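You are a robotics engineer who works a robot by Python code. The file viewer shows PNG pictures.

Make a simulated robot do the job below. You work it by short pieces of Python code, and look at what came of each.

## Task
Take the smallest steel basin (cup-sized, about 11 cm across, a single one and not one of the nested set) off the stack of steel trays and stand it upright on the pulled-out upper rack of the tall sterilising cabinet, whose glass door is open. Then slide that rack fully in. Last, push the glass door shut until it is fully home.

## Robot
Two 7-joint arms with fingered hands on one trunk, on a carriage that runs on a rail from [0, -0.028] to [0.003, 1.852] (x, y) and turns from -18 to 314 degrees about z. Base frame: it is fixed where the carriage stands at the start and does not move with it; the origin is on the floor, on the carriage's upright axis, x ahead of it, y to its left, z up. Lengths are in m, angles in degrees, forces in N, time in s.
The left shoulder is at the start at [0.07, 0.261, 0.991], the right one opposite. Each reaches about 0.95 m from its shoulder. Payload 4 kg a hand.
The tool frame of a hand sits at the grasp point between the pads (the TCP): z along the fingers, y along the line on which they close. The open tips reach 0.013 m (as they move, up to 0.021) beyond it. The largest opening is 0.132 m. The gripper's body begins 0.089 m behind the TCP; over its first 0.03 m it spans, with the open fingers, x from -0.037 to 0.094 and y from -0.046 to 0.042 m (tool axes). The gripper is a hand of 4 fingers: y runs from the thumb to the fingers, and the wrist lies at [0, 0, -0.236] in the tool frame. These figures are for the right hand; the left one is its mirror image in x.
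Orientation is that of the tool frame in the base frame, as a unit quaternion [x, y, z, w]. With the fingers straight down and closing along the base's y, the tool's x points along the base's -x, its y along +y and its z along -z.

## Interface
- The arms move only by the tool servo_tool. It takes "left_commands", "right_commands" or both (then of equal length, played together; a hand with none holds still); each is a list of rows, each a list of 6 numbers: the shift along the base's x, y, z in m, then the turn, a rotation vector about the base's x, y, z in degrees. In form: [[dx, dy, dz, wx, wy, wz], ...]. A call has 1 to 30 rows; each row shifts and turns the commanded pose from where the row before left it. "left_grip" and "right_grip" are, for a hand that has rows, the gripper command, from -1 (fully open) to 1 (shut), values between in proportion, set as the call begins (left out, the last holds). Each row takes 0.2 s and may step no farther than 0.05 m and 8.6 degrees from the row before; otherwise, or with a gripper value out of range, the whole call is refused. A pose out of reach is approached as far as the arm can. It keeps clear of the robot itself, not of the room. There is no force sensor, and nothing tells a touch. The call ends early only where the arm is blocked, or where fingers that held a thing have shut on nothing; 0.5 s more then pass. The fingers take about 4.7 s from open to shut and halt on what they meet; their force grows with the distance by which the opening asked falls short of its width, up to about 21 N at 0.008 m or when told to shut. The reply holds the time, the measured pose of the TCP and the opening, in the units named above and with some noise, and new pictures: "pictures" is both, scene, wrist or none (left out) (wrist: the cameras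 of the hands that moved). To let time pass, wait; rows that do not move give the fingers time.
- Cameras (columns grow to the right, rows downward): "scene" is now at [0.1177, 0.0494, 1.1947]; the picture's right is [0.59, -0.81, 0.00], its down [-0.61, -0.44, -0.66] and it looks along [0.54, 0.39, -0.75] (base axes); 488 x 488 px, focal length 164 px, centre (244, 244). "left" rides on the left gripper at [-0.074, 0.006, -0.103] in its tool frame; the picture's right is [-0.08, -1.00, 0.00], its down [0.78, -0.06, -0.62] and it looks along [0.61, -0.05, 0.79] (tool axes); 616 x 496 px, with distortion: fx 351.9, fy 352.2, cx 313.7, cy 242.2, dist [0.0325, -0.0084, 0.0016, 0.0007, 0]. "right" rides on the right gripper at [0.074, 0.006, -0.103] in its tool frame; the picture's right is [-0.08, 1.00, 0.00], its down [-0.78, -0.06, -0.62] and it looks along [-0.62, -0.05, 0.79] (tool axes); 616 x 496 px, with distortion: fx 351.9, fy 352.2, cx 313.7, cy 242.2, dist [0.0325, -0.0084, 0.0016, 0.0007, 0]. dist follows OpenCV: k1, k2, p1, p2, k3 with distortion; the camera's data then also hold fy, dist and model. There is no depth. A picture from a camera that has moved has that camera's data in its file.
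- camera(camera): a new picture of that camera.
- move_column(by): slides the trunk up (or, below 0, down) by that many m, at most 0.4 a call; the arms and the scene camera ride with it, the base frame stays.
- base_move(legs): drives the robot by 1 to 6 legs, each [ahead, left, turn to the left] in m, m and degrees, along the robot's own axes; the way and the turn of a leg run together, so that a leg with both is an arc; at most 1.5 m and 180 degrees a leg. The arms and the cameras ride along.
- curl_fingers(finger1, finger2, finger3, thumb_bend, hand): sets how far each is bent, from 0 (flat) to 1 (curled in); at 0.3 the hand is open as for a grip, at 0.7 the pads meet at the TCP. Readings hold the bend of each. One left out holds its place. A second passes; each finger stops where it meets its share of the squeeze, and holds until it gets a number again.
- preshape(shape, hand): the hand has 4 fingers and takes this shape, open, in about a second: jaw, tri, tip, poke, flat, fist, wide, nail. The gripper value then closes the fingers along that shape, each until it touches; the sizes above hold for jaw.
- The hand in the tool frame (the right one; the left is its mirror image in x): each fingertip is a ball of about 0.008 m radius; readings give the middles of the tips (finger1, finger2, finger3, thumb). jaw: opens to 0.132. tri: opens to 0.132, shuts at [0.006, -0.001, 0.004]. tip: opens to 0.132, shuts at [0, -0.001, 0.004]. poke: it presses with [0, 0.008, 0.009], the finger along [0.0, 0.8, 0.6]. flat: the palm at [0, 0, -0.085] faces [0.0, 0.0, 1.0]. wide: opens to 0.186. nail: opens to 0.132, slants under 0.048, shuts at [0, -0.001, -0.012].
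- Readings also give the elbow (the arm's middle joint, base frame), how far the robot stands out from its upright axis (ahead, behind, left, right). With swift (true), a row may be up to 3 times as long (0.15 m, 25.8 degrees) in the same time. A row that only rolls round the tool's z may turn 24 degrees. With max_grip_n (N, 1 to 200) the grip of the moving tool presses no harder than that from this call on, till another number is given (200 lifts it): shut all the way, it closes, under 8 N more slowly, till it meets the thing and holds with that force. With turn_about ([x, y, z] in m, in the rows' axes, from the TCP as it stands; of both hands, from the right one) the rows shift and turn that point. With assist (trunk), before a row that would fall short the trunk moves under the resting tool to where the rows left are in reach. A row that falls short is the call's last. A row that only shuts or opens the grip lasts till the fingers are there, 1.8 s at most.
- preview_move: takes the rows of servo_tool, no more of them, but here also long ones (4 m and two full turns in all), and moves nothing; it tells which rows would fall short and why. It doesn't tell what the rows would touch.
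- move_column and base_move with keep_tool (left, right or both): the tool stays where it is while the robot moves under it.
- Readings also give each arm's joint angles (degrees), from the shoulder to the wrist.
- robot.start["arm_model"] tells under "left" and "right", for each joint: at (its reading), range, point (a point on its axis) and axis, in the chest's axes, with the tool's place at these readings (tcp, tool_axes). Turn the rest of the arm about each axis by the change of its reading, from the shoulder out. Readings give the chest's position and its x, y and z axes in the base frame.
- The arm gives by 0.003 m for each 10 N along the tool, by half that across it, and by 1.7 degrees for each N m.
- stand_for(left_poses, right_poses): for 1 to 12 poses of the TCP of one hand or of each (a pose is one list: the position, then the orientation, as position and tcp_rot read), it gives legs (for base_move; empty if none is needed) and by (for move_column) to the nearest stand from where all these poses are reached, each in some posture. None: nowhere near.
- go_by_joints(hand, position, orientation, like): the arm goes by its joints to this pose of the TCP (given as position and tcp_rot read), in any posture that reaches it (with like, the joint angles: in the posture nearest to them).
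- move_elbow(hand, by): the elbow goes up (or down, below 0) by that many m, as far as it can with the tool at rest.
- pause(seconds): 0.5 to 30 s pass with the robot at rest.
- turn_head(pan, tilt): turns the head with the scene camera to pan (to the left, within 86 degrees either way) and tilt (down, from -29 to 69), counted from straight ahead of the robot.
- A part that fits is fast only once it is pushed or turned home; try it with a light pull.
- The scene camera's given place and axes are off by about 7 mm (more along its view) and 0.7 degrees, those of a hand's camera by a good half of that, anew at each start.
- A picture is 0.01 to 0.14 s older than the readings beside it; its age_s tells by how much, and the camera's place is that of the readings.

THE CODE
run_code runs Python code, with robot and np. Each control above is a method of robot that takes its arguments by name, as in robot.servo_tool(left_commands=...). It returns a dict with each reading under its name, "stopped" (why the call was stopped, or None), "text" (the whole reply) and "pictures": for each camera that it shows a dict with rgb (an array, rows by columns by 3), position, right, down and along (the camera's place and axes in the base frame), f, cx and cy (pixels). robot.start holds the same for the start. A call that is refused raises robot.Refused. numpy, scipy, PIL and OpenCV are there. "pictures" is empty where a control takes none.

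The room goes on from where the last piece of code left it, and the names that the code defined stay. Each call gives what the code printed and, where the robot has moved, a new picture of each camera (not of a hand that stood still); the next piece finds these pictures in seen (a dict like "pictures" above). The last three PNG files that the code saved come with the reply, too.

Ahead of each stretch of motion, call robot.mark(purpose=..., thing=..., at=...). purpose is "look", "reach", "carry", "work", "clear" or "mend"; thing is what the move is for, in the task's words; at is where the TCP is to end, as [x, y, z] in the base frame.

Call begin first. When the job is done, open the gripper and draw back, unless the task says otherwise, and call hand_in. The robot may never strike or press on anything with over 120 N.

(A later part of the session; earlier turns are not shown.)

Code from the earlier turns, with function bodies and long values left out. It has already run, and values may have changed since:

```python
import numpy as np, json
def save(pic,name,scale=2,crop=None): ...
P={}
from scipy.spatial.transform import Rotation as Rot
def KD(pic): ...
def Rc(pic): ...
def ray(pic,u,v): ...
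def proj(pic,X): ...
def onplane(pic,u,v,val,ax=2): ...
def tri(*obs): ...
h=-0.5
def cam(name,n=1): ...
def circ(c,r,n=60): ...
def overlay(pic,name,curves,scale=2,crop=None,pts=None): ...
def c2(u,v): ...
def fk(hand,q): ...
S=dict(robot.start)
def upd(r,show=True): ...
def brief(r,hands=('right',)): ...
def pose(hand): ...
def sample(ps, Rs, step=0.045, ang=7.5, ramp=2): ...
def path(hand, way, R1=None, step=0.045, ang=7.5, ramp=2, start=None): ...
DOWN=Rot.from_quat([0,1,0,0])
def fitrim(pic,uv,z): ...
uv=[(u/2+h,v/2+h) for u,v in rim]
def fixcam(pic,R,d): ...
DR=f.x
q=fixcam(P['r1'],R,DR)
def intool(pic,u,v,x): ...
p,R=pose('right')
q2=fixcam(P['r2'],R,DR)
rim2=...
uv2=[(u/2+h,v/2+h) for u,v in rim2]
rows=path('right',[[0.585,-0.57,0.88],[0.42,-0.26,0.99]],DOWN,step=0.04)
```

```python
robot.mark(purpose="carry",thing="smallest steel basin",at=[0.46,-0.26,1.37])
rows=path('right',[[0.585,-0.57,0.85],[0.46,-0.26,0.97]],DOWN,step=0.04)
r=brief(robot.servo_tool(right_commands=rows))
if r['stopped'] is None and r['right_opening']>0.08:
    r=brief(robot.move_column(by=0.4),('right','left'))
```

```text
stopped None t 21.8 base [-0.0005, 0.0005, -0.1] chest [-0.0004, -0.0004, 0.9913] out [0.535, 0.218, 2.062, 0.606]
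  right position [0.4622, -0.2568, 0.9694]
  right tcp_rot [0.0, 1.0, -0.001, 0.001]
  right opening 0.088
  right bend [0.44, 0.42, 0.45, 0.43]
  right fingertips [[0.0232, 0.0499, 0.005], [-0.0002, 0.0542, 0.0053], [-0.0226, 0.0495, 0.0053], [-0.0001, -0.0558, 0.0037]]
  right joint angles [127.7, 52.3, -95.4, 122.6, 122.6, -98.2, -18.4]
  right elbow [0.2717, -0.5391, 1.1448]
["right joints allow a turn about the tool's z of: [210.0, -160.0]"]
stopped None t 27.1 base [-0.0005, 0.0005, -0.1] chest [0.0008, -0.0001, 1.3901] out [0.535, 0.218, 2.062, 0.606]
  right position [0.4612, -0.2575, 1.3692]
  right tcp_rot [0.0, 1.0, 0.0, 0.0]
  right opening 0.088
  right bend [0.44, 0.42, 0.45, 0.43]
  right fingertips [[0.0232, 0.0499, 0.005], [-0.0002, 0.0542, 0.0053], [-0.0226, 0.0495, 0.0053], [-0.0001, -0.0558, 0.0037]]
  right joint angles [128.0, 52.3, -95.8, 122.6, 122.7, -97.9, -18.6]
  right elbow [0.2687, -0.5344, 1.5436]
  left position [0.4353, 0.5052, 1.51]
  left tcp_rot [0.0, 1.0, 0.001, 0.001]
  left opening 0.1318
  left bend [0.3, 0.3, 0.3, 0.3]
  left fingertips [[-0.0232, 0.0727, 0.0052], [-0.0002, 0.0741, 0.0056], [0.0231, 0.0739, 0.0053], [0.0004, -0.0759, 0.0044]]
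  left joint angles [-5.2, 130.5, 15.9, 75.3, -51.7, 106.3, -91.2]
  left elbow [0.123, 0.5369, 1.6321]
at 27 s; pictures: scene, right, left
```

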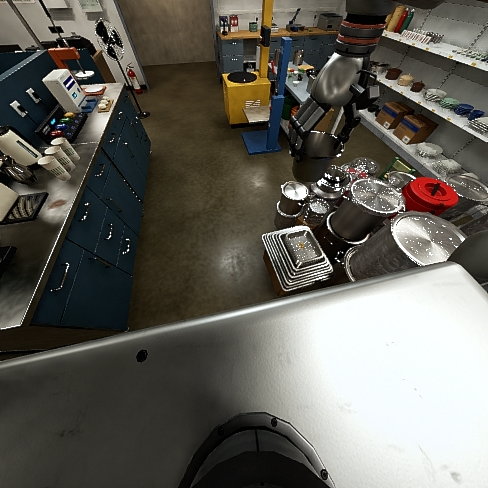

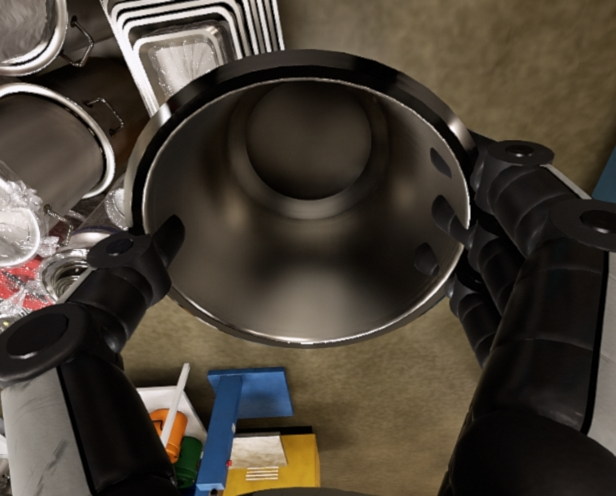

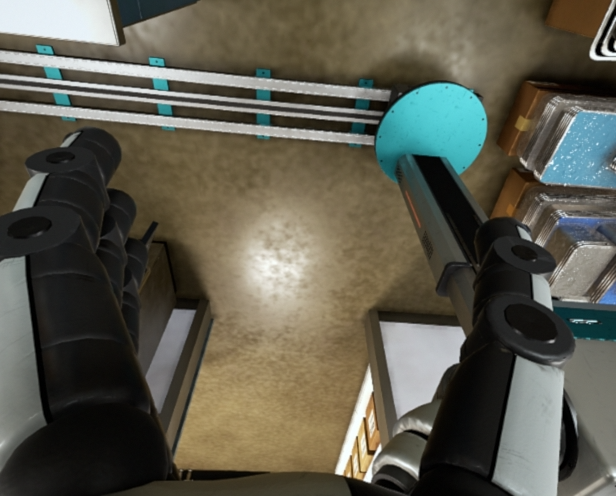

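```python
P['l1']=seen['left']
print('door free bottom',tri((P['l1'],155,222),(P['s2'],*c2(893,686))))
robot.mark(purpose="carry",thing="smallest steel basin",at=[-0.46,0.51,1.37])
r=brief(robot.base_move(legs=[[0,0.25,0],[0,0,180]]),('right','left'))
P['s6']=r['pictures']['scene']
robot.mark(purpose="look",thing="glass door of the sterilising cabinet",at=S['right_position'])
r=robot.turn_head(pan=-45,tilt=40); upd(r,False)
P['s7']=cam('scene',2); save(P['s7'],'s7.png',2)
```

```text
door free bottom (array([-0.2228,  0.9968,  0.618 ]), [0.0003, 0.0003])
stopped None t 36.1 base [0.0016, 0.2433, -179.4] chest [0.0002, 0.2424, 1.3907] out [0.535, 0.219, 0.633, 1.821]
  right position [-0.4648, 0.4925, 1.3697]
  right tcp_rot [1.0, 0.008, 0.0, -0.002]
  right opening 0.0875
  right bend [0.44, 0.42, 0.45, 0.43]
  right fingertips [[0.023, 0.0518, 0.0053], [-0.0002, 0.0542, 0.0053], [-0.0225, 0.0503, 0.0056], [-0.0001, -0.0558, 0.0037]]
  right joint angles [128.0, 52.2, -95.8, 122.4, 122.8, -98.1, -18.6]
  right elbow [-0.2799, 0.7766, 1.5437]
  left position [-0.427, -0.2697, 1.5104]
  left tcp_rot [1.0, 0.009, 0.0, 0.0]
  left opening 0.1318
  left bend [0.3, 0.3, 0.3, 0.3]
  left fingertips [[-0.0232, 0.0727, 0.0052], [-0.0002, 0.0741, 0.0056], [0.0231, 0.0739, 0.0053], [0.0004, -0.0759, 0.0044]]
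  left joint angles [-5.2, 130.5, 15.9, 75.3, -51.7, 106.3, -91.2]
  left elbow [-0.113, -0.2966, 1.6354]
at 38 s; pictures: scene, right, left, s7.png
```

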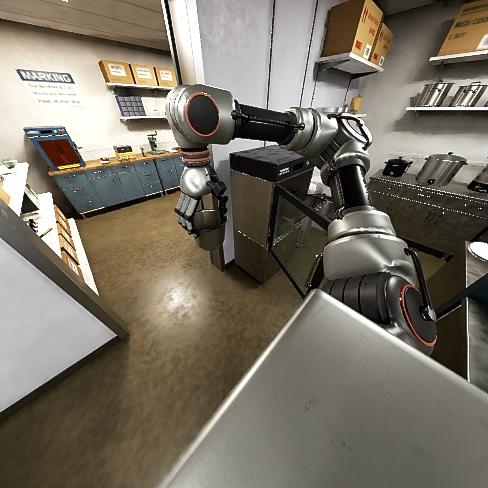

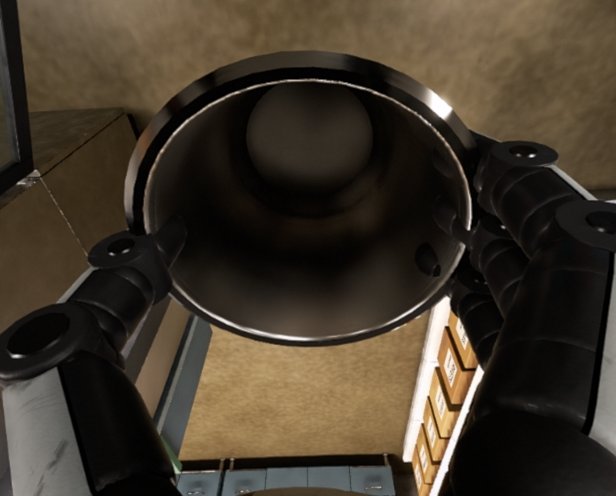

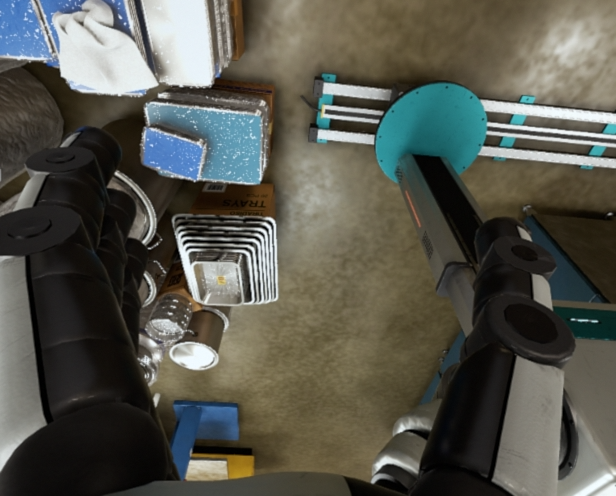

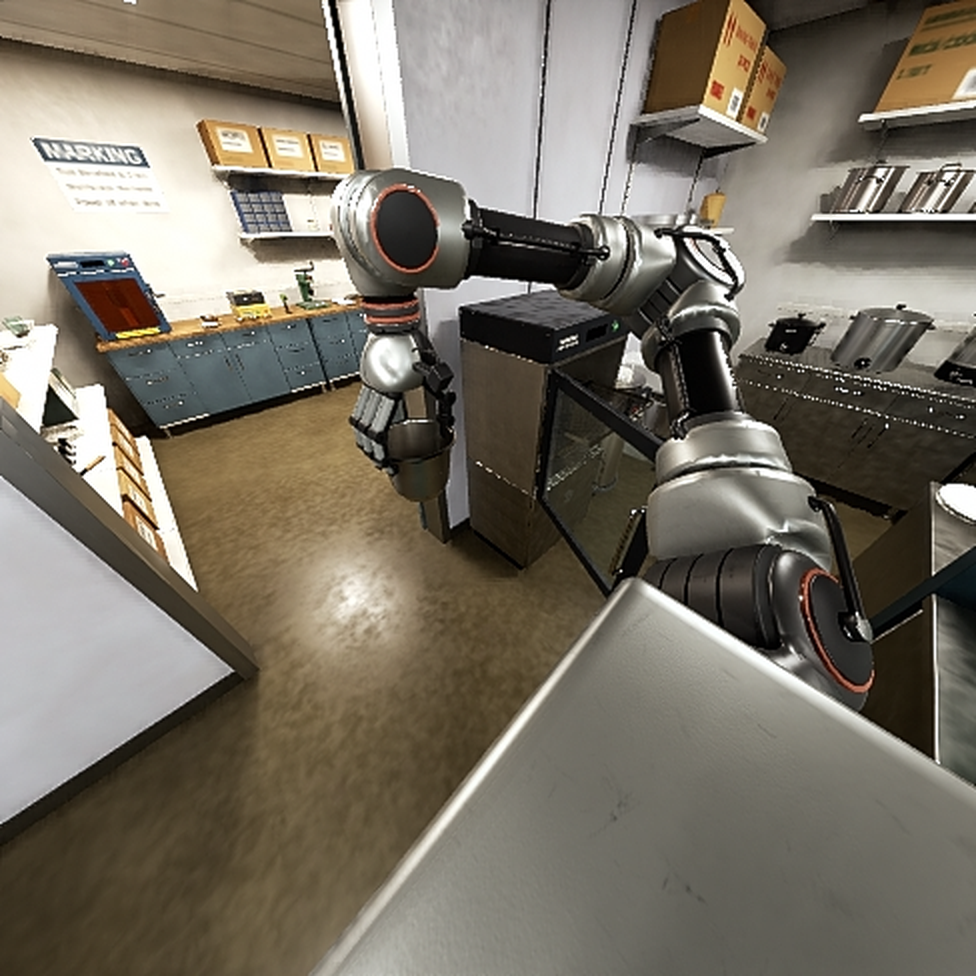

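```python
P['r6']=fixcam(seen['right'],pose('right')[1],DR); P['l2']=seen['left']
s7=P['s7']
def d2(u,v): return (u/2+h,v/2+h)
print('cab top front near',tri((s7,*d2(555,333)),(P['s2'],*c2(450,92))))
print('cab top back near',tri((s7,*d2(458,307)),(P['s2'],*c2(42,90))))
print('door hinge top',tri((s7,*d2(553,371)),(P['s2'],*c2(478,195))))
print('door hinge bot',tri((s7,*d2(538,497)),(P['s2'],*c2(563,597)),(P['r6'],33,171)))
print('door free top',onplane(P['s2'],*c2(853,195),0.997,1))
save(s7,'s7c.png',7,(220,130,360,310))
save(P['l2'],'l2c.png',3,(340,60,616,496))
```

```text
cab top front near (array([-0.7553,  1.2201,  1.3247]), [0.0039, 0.0039])
cab top back near (array([-1.2378,  1.2358,  1.3273]), [0.0079, 0.0079])
door hinge top (array([-0.7593,  1.2381,  1.2001]), [0.0023, 0.0023])
door hinge bot (array([-0.774 ,  1.2584,  0.6095]), [0.0029, 0.0018, 0.0036])
door free top [-0.213   0.997   1.2096]
at 38 s; pictures: s7c.png, l2c.png
```

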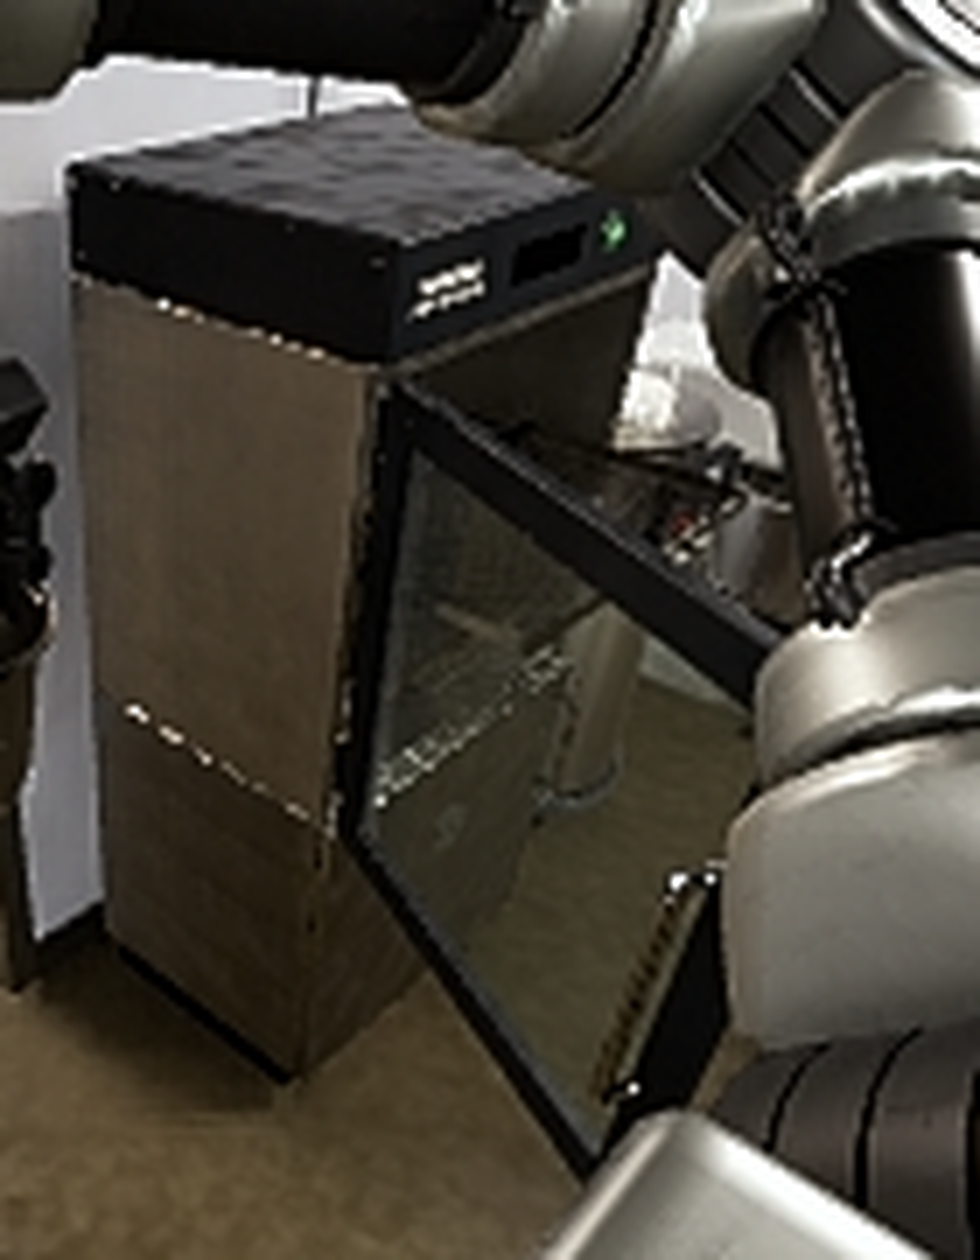

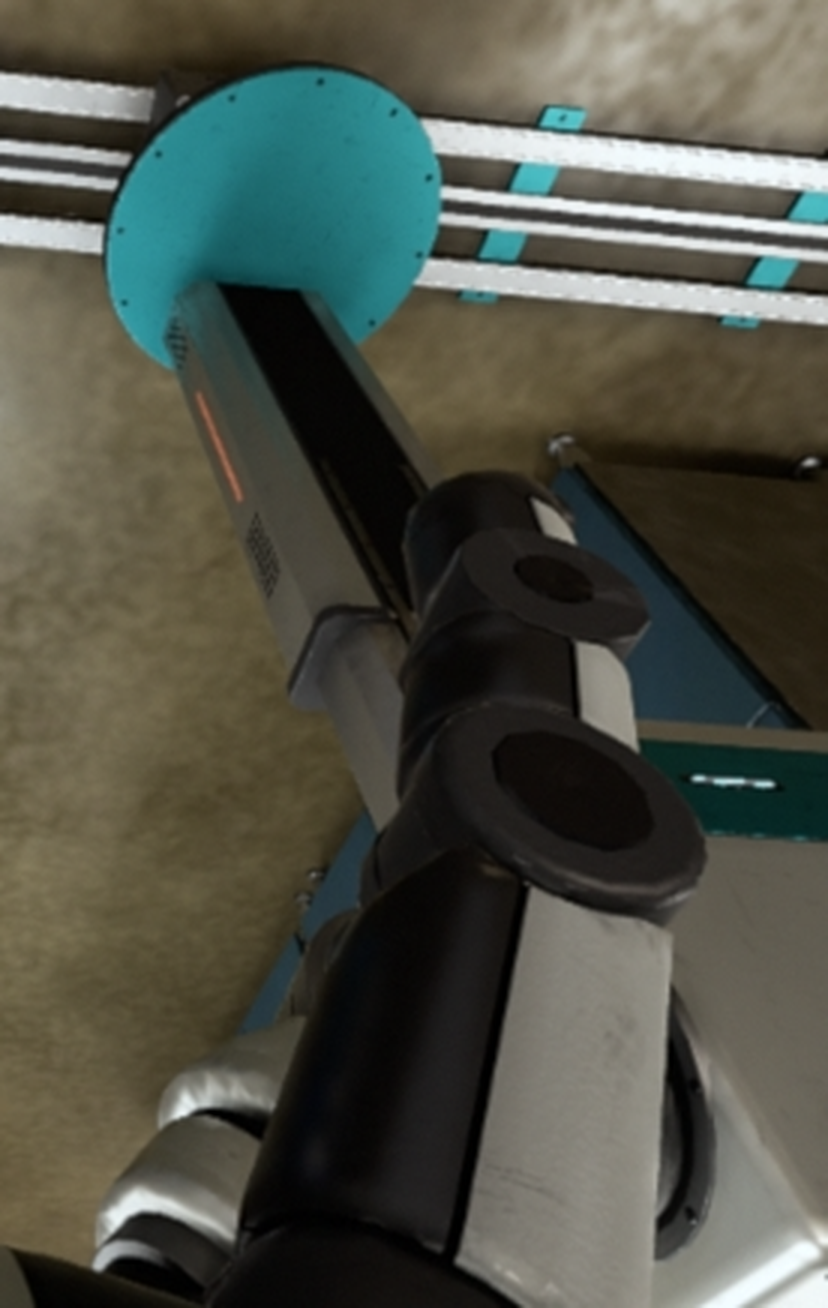

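```python
robot.mark(purpose="carry",thing="smallest steel basin",at=[-0.46,1.75,1.37])
r=brief(robot.base_move(legs=[[-0.015,-1.257,0]]),('right','left'))
P['s8']=cam('scene',2); save(P['s8'],'s8.png',2)
P['r7']=fixcam(cam('right',2),pose('right')[1],DR); save(P['r7'],'r7.png',2)
P['l3']=cam('left',2); save(P['l3'],'l3.png',2)
```

```text
stopped None t 44.4 base [0.007, 1.5197, 179.0] chest [0.0022, 1.5185, 1.3903] out [0.536, 0.219, 1.756, 0.606]
  right position [-0.4544, 1.7828, 1.3699]
  right tcp_rot [1.0, -0.007, 0.001, -0.001]
  right opening 0.0875
  right bend [0.44, 0.42, 0.45, 0.43]
  right fingertips [[0.023, 0.0518, 0.0053], [-0.0002, 0.0542, 0.0053], [-0.0225, 0.0503, 0.0056], [-0.0001, -0.0558, 0.0037]]
  right joint angles [128.0, 52.2, -95.8, 122.5, 122.8, -98.1, -18.6]
  right elbow [-0.2617, 2.0592, 1.5424]
  left position [-0.439, 1.0178, 1.5108]
  left tcp_rot [1.0, -0.007, 0.0, 0.0]
  left opening 0.1318
  left bend [0.3, 0.3, 0.3, 0.3]
  left fingertips [[-0.0232, 0.0727, 0.0052], [-0.0002, 0.0741, 0.0056], [0.0231, 0.0739, 0.0053], [0.0004, -0.0759, 0.0044]]
  left joint angles [-5.2, 130.5, 15.9, 75.2, -51.7, 106.3, -91.2]
  left elbow [-0.1267, 0.9823, 1.6355]
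at 44 s; pictures: scene, right, left, s8.png, r7.png, l3.png
```

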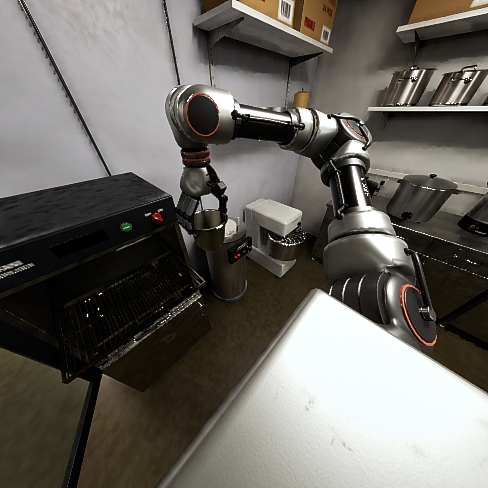

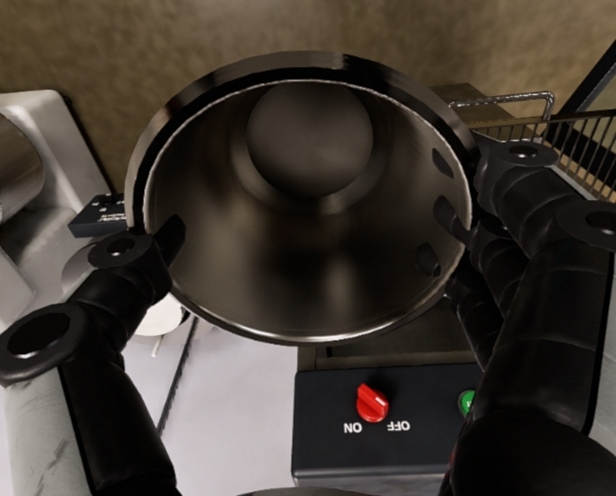

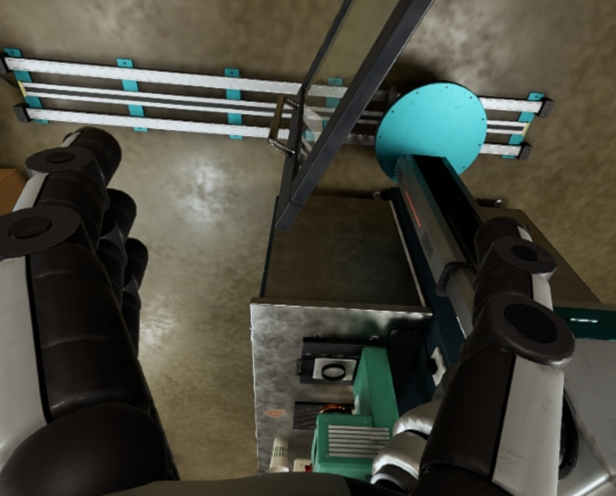

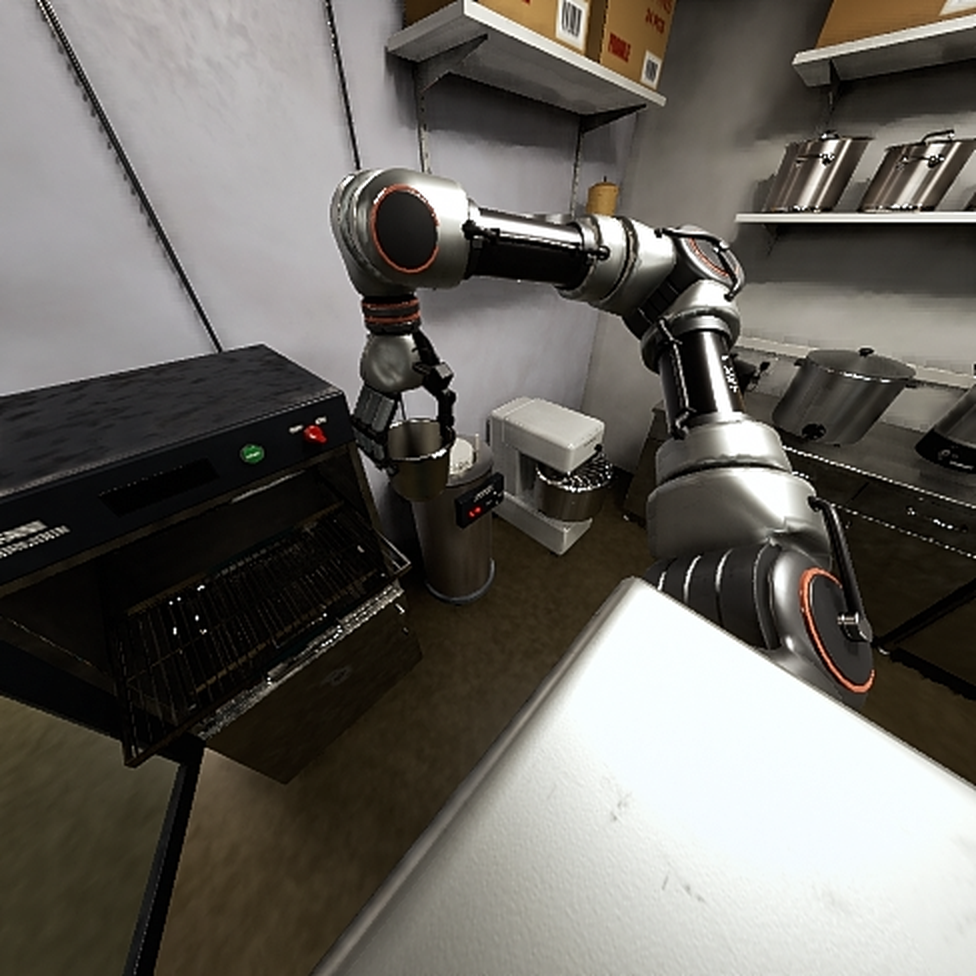

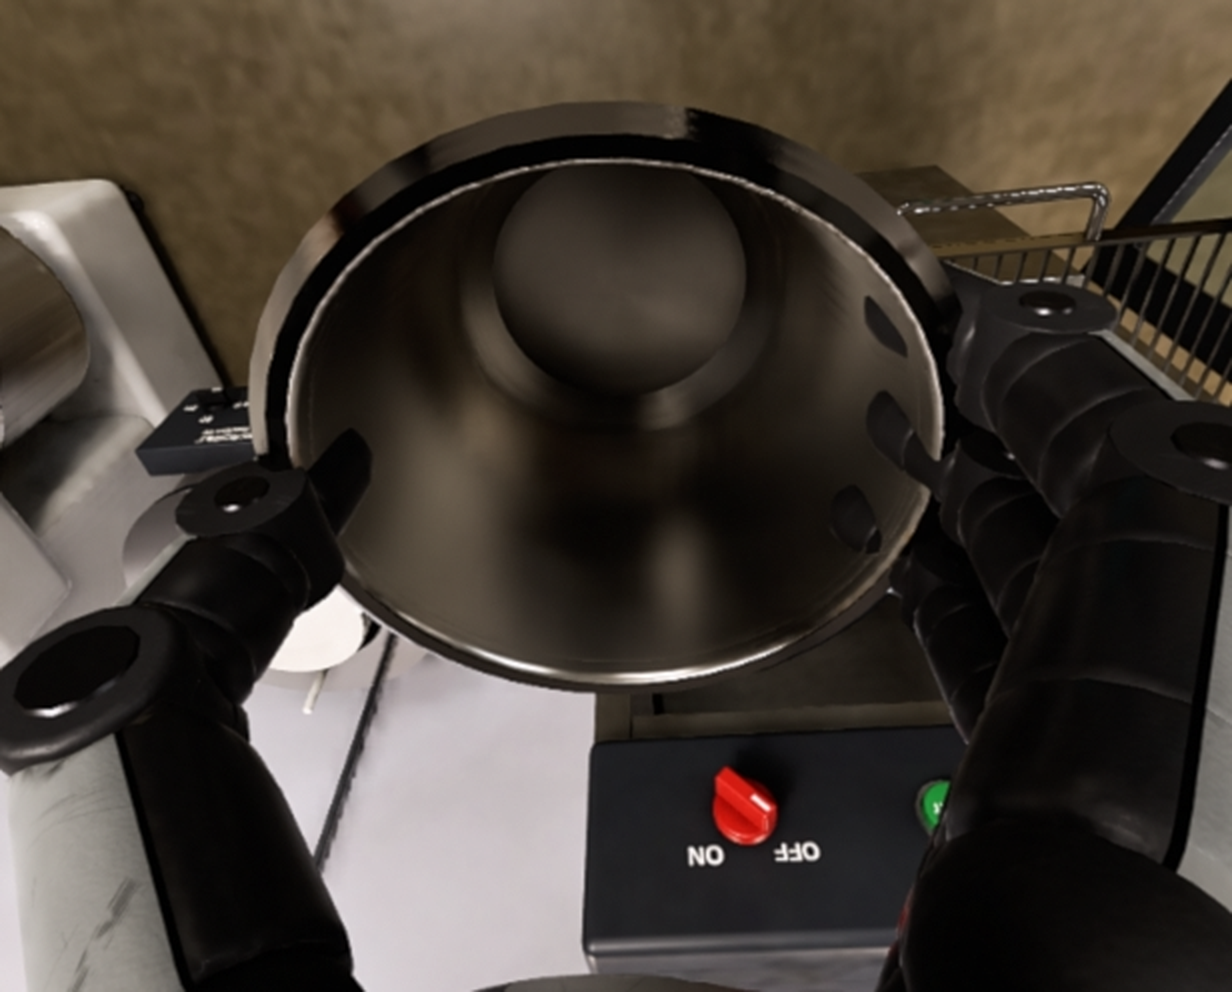

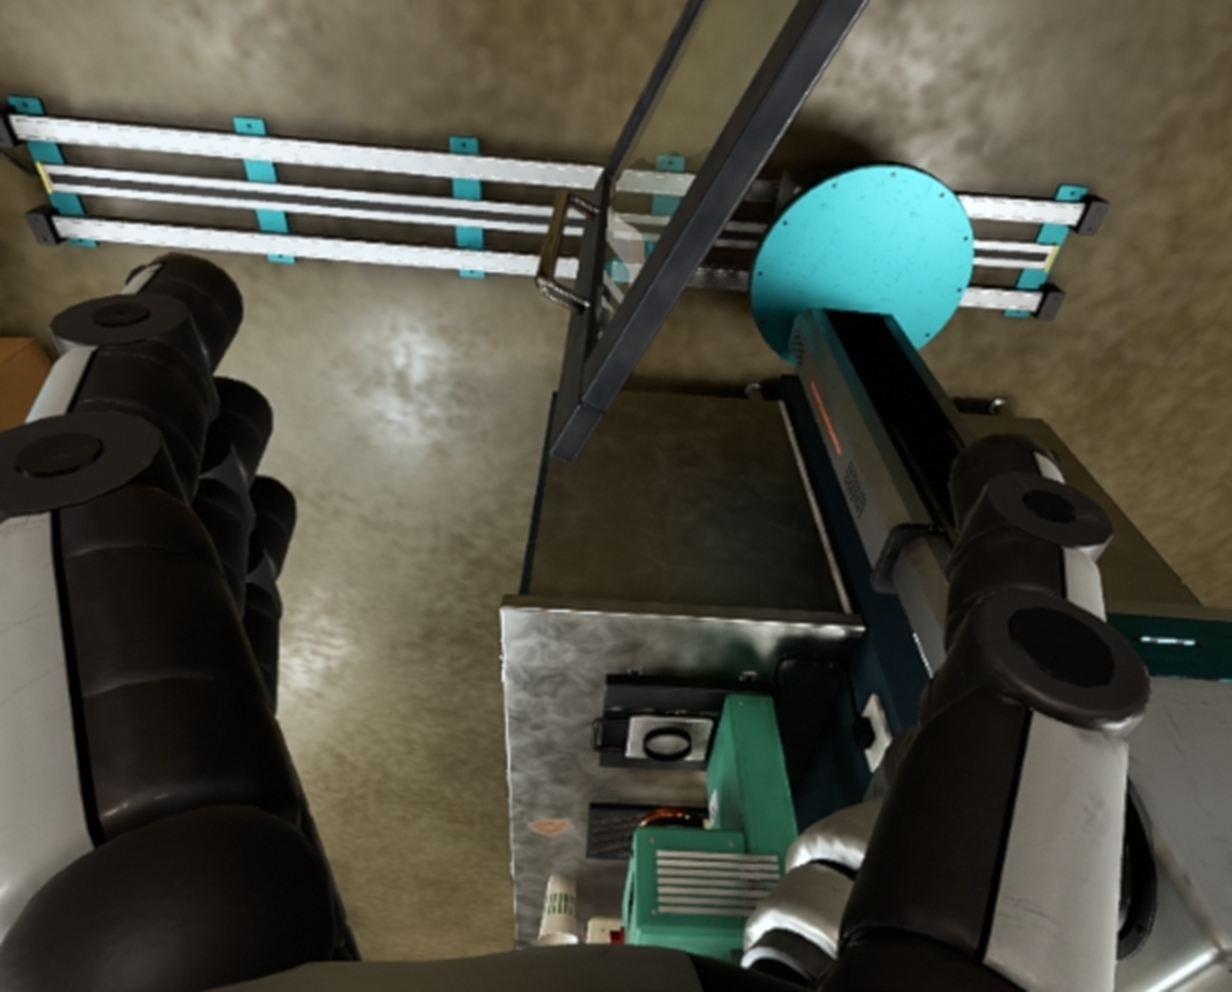

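```python
robot.mark(purpose="look",thing="upper rack",at=S['right_position'])
r=robot.turn_head(pan=0,tilt=40); upd(r,False)
P['s9']=cam('scene',5)
def gam(pic,g=0.55):
    q=dict(pic); q['rgb']=(255*(np.asarray(pic['rgb'])/255.)**g).astype(np.uint8); return q
save(gam(P['s9']),'s9c.png',6,(140,170,340,350))
save(gam(P['s8']),'s8c.png',6,(40,180,220,400))
save(gam(P['r7'],0.7),'r7c.png',6,(436,50,616,210))
```

```text
at 46 s; pictures: scene, s9c.png, s8c.png, r7c.png
```

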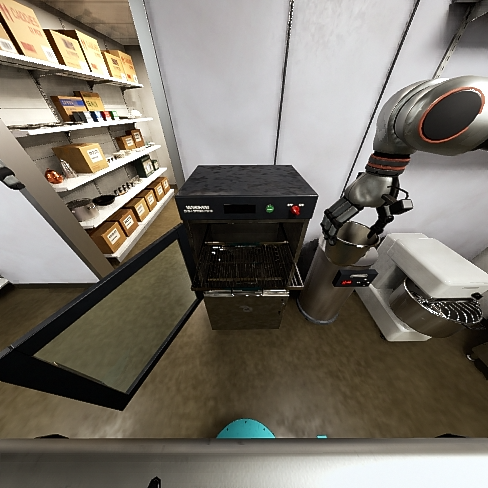

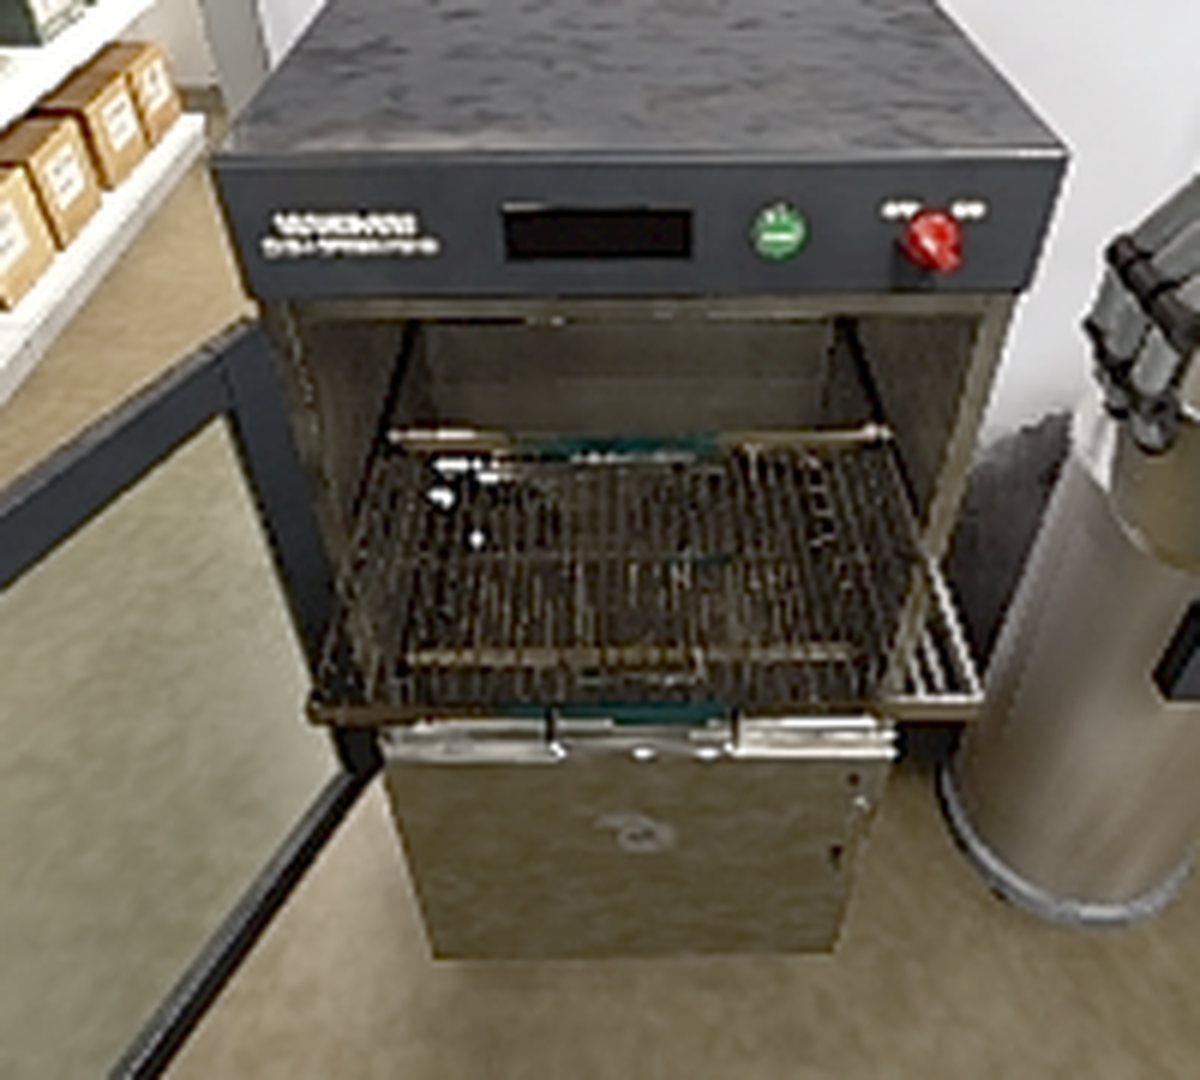

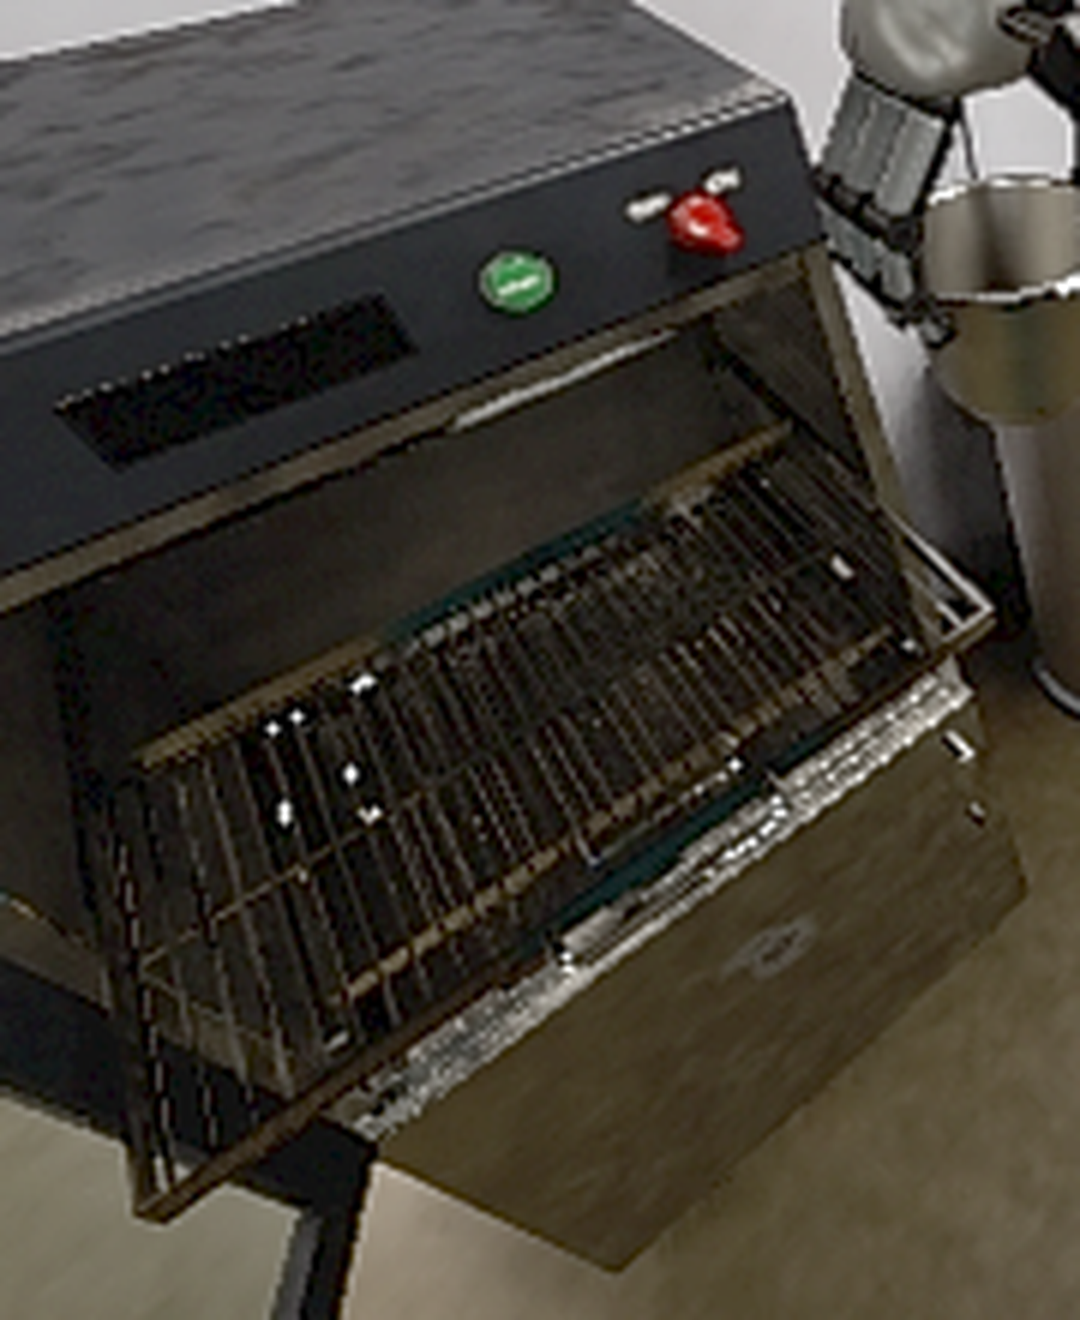

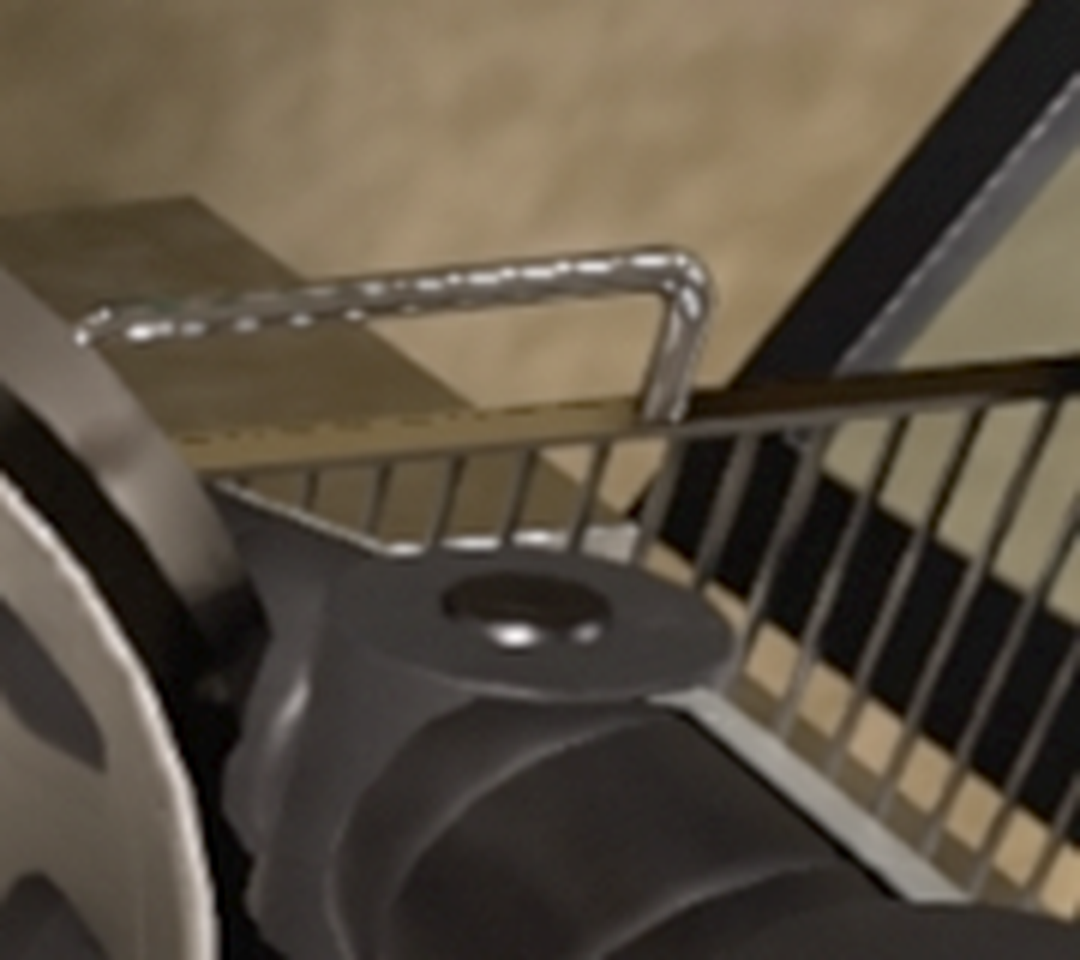

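```python
s9,s8,r7=P['s9'],P['s8'],P['r7']
def a9(u,v): return (s9,140+u/6+h,170+v/6+h)
def a8(u,v): return (s8,40+u/6+h,180+v/6+h)
def a7(u,v): return (r7,436+u/6+h,50+v/6+h)
def b7(u,v): return (r7,u/2+h,v/2+h)
print('handle L corner',tri(a9(557,750),a8(566,957),a7(690,275)))
print('handle R corner',tri(a9(733,752),a8(786,803),a7(85,335)))
print('handle L root',tri(a9(549,712),a7(660,420)))
print('panel top R',tri(a9(1068,155),a8(788,97),b7(586,950)))
print('panel bot R',tri(a9(1030,290),a8(830,240),b7(592,745)))
print('green',tri(a9(779,233),a8(517,283),b7(945,806)))
print('ON',tri(a9(969,209),a8(721,180),b7(705,856)))
print('opening top R',tri(a9(978,318),a8(803,280),b7(633,716)))
print('rack FL',tri(a9(310,712),a8(140,1212)),'FR',tri(a9(980,700),a8(992,608)))
for z in (0.94,0.96,0.98):
    print(z,[onplane(*a9(u,v),z) for u,v in [(310,705),(980,700),(390,432),(890,430),(640,556)]])
print('panel top L',onplane(*a9(214,156),1.325))
for uv_ in [(550,455),(572,462),(823,0),(868,0),(581,400)]:
    print('door top',onplane(P['l3'],*d2(*uv_),1.205))
print('door free top',tri((P['l3'],*d2(572,462)),(P['s2'],*c2(853,195))))
print('door free bot',tri((s9,123,410),(P['s2'],*c2(893,686)),(P['l1'],155,222)))
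print('chest low',onplane(P['l3'],*d2(1170,605),-0.138,0),onplane(P['l3'],*d2(1170,680),-0.138,0))
```

```text
handle L corner (array([-0.5447,  1.4752,  0.9822]), [0.0019, 0.0021, 0.0005])
handle R corner (array([-0.5437,  1.6055,  0.9795]), [0.0041, 0.0055, 0.0022])
handle L root (array([-0.5806,  1.4662,  0.974 ]), [0.0011, 0.0011])
panel top R (array([-0.7702,  1.8299,  1.3331]), [0.0037, 0.0052, 0.0039])
panel bot R (array([-0.7781,  1.8336,  1.2191]), [0.0032, 0.0062, 0.003])
green (array([-0.7658,  1.6376,  1.2757]), [0.0032, 0.0037, 0.0006])
ON (array([-0.7641,  1.7684,  1.2958]), [0.0031, 0.0047, 0.0024])
opening top R (array([-0.8002,  1.8103,  1.1827]), [0.0025, 0.007, 0.005])
rack FL (array([-0.586 ,  1.2819,  0.9689]), [0.0016, 0.0016]) FR (array([-0.6356,  1.8262,  0.9037]), [0.002, 0.002])
0.94 [array([-0.6149,  1.2699,  0.94  ]), array([-0.6122,  1.8113,  0.94  ]), array([-0.9639,  1.2745,  0.94  ]), array([-0.9599,  1.8146,  0.94  ]), array([-0.7763,  1.5398,  0.94  ])]
0.96 [array([-0.6006,  1.2773,  0.96  ]), array([-0.5981,  1.8025,  0.96  ]), array([-0.9392,  1.2818,  0.96  ]), array([-0.9353,  1.8058,  0.96  ]), array([-0.7572,  1.5392,  0.96  ])]
0.98 [array([-0.5863,  1.2848,  0.98  ]), array([-0.5839,  1.7938,  0.98  ]), array([-0.9144,  1.2891,  0.98  ]), array([-0.9107,  1.7969,  0.98  ]), array([-0.7381,  1.5385,  0.98  ])]
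panel top L [-0.7939  1.2414  1.325 ]
door top [-0.2186  0.9781  1.205 ]
door top [-0.2134  0.9939  1.205 ]
door top [-0.493   1.1088  1.205 ]
door top [-0.4942  1.13    1.205 ]
door top [-0.2655  0.9991  1.205 ]
door free top (array([-0.2139,  0.9945,  1.2087]), [0.0019, 0.0019])
door free bot (array([-0.2256,  1.0011,  0.6135]), [0.0011, 0.0017, 0.0021])
chest low [-0.138   1.4483  1.2441] [-0.138   1.4047  1.314 ]
at 46 s; pictures: none, as the robot has not moved
```

```python
D180=Rot.from_quat([1,0,0,0])
robot.mark(purpose="carry",thing="smallest steel basin",at=[-0.668,1.54,1.035])
rows=path('right',[[-0.51,1.63,1.31],[-0.585,1.57,1.19]],D180,step=0.04)
pv=robot.preview_move(right_commands=rows+[[-0.083,-0.03,-0.155,0,0,0]]); print(pv['text'])
if 'every row' in pv['text']:
    r=brief(robot.servo_tool(right_commands=rows))
    P['r8']=fixcam(cam('right',3),pose('right')[1],DR); save(gam(P['r8'],0.7),'r8.png',2)
    P['s10']=cam('scene',3); save(gam(P['s10']),'s10c.png',5,(150,130,370,350))
```

```text
every row is in reach
right fingertips at the last pose, as now bent (base frame): [[-0.645, 1.489, 1.03], [-0.668, 1.486, 1.03], [-0.691, 1.49, 1.03], [-0.667, 1.596, 1.032]]
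stopped None t 48.3 base [0.007, 1.5198, 179.0] chest [0.0032, 1.5164, 1.3903] out [0.63, 0.218, 1.756, 0.546]
  right position [-0.5843, 1.5678, 1.187]
  right tcp_rot [1.0, 0.0, -0.001, -0.003]
  right opening 0.0875
  right bend [0.44, 0.42, 0.45, 0.43]
  right fingertips [[0.023, 0.0518, 0.0053], [-0.0002, 0.0542, 0.0053], [-0.0225, 0.0503, 0.0056], [-0.0001, -0.0558, 0.0037]]
  right joint angles [105.8, 16.8, -104.5, 97.5, 103.9, -78.8, -13.5]
  right elbow [-0.4163, 1.8642, 1.4814]
["right joints allow a turn about the tool's z of: [210.0, -160.0]"]
at 48 s; pictures: scene, right, r8.png, s10c.png
```

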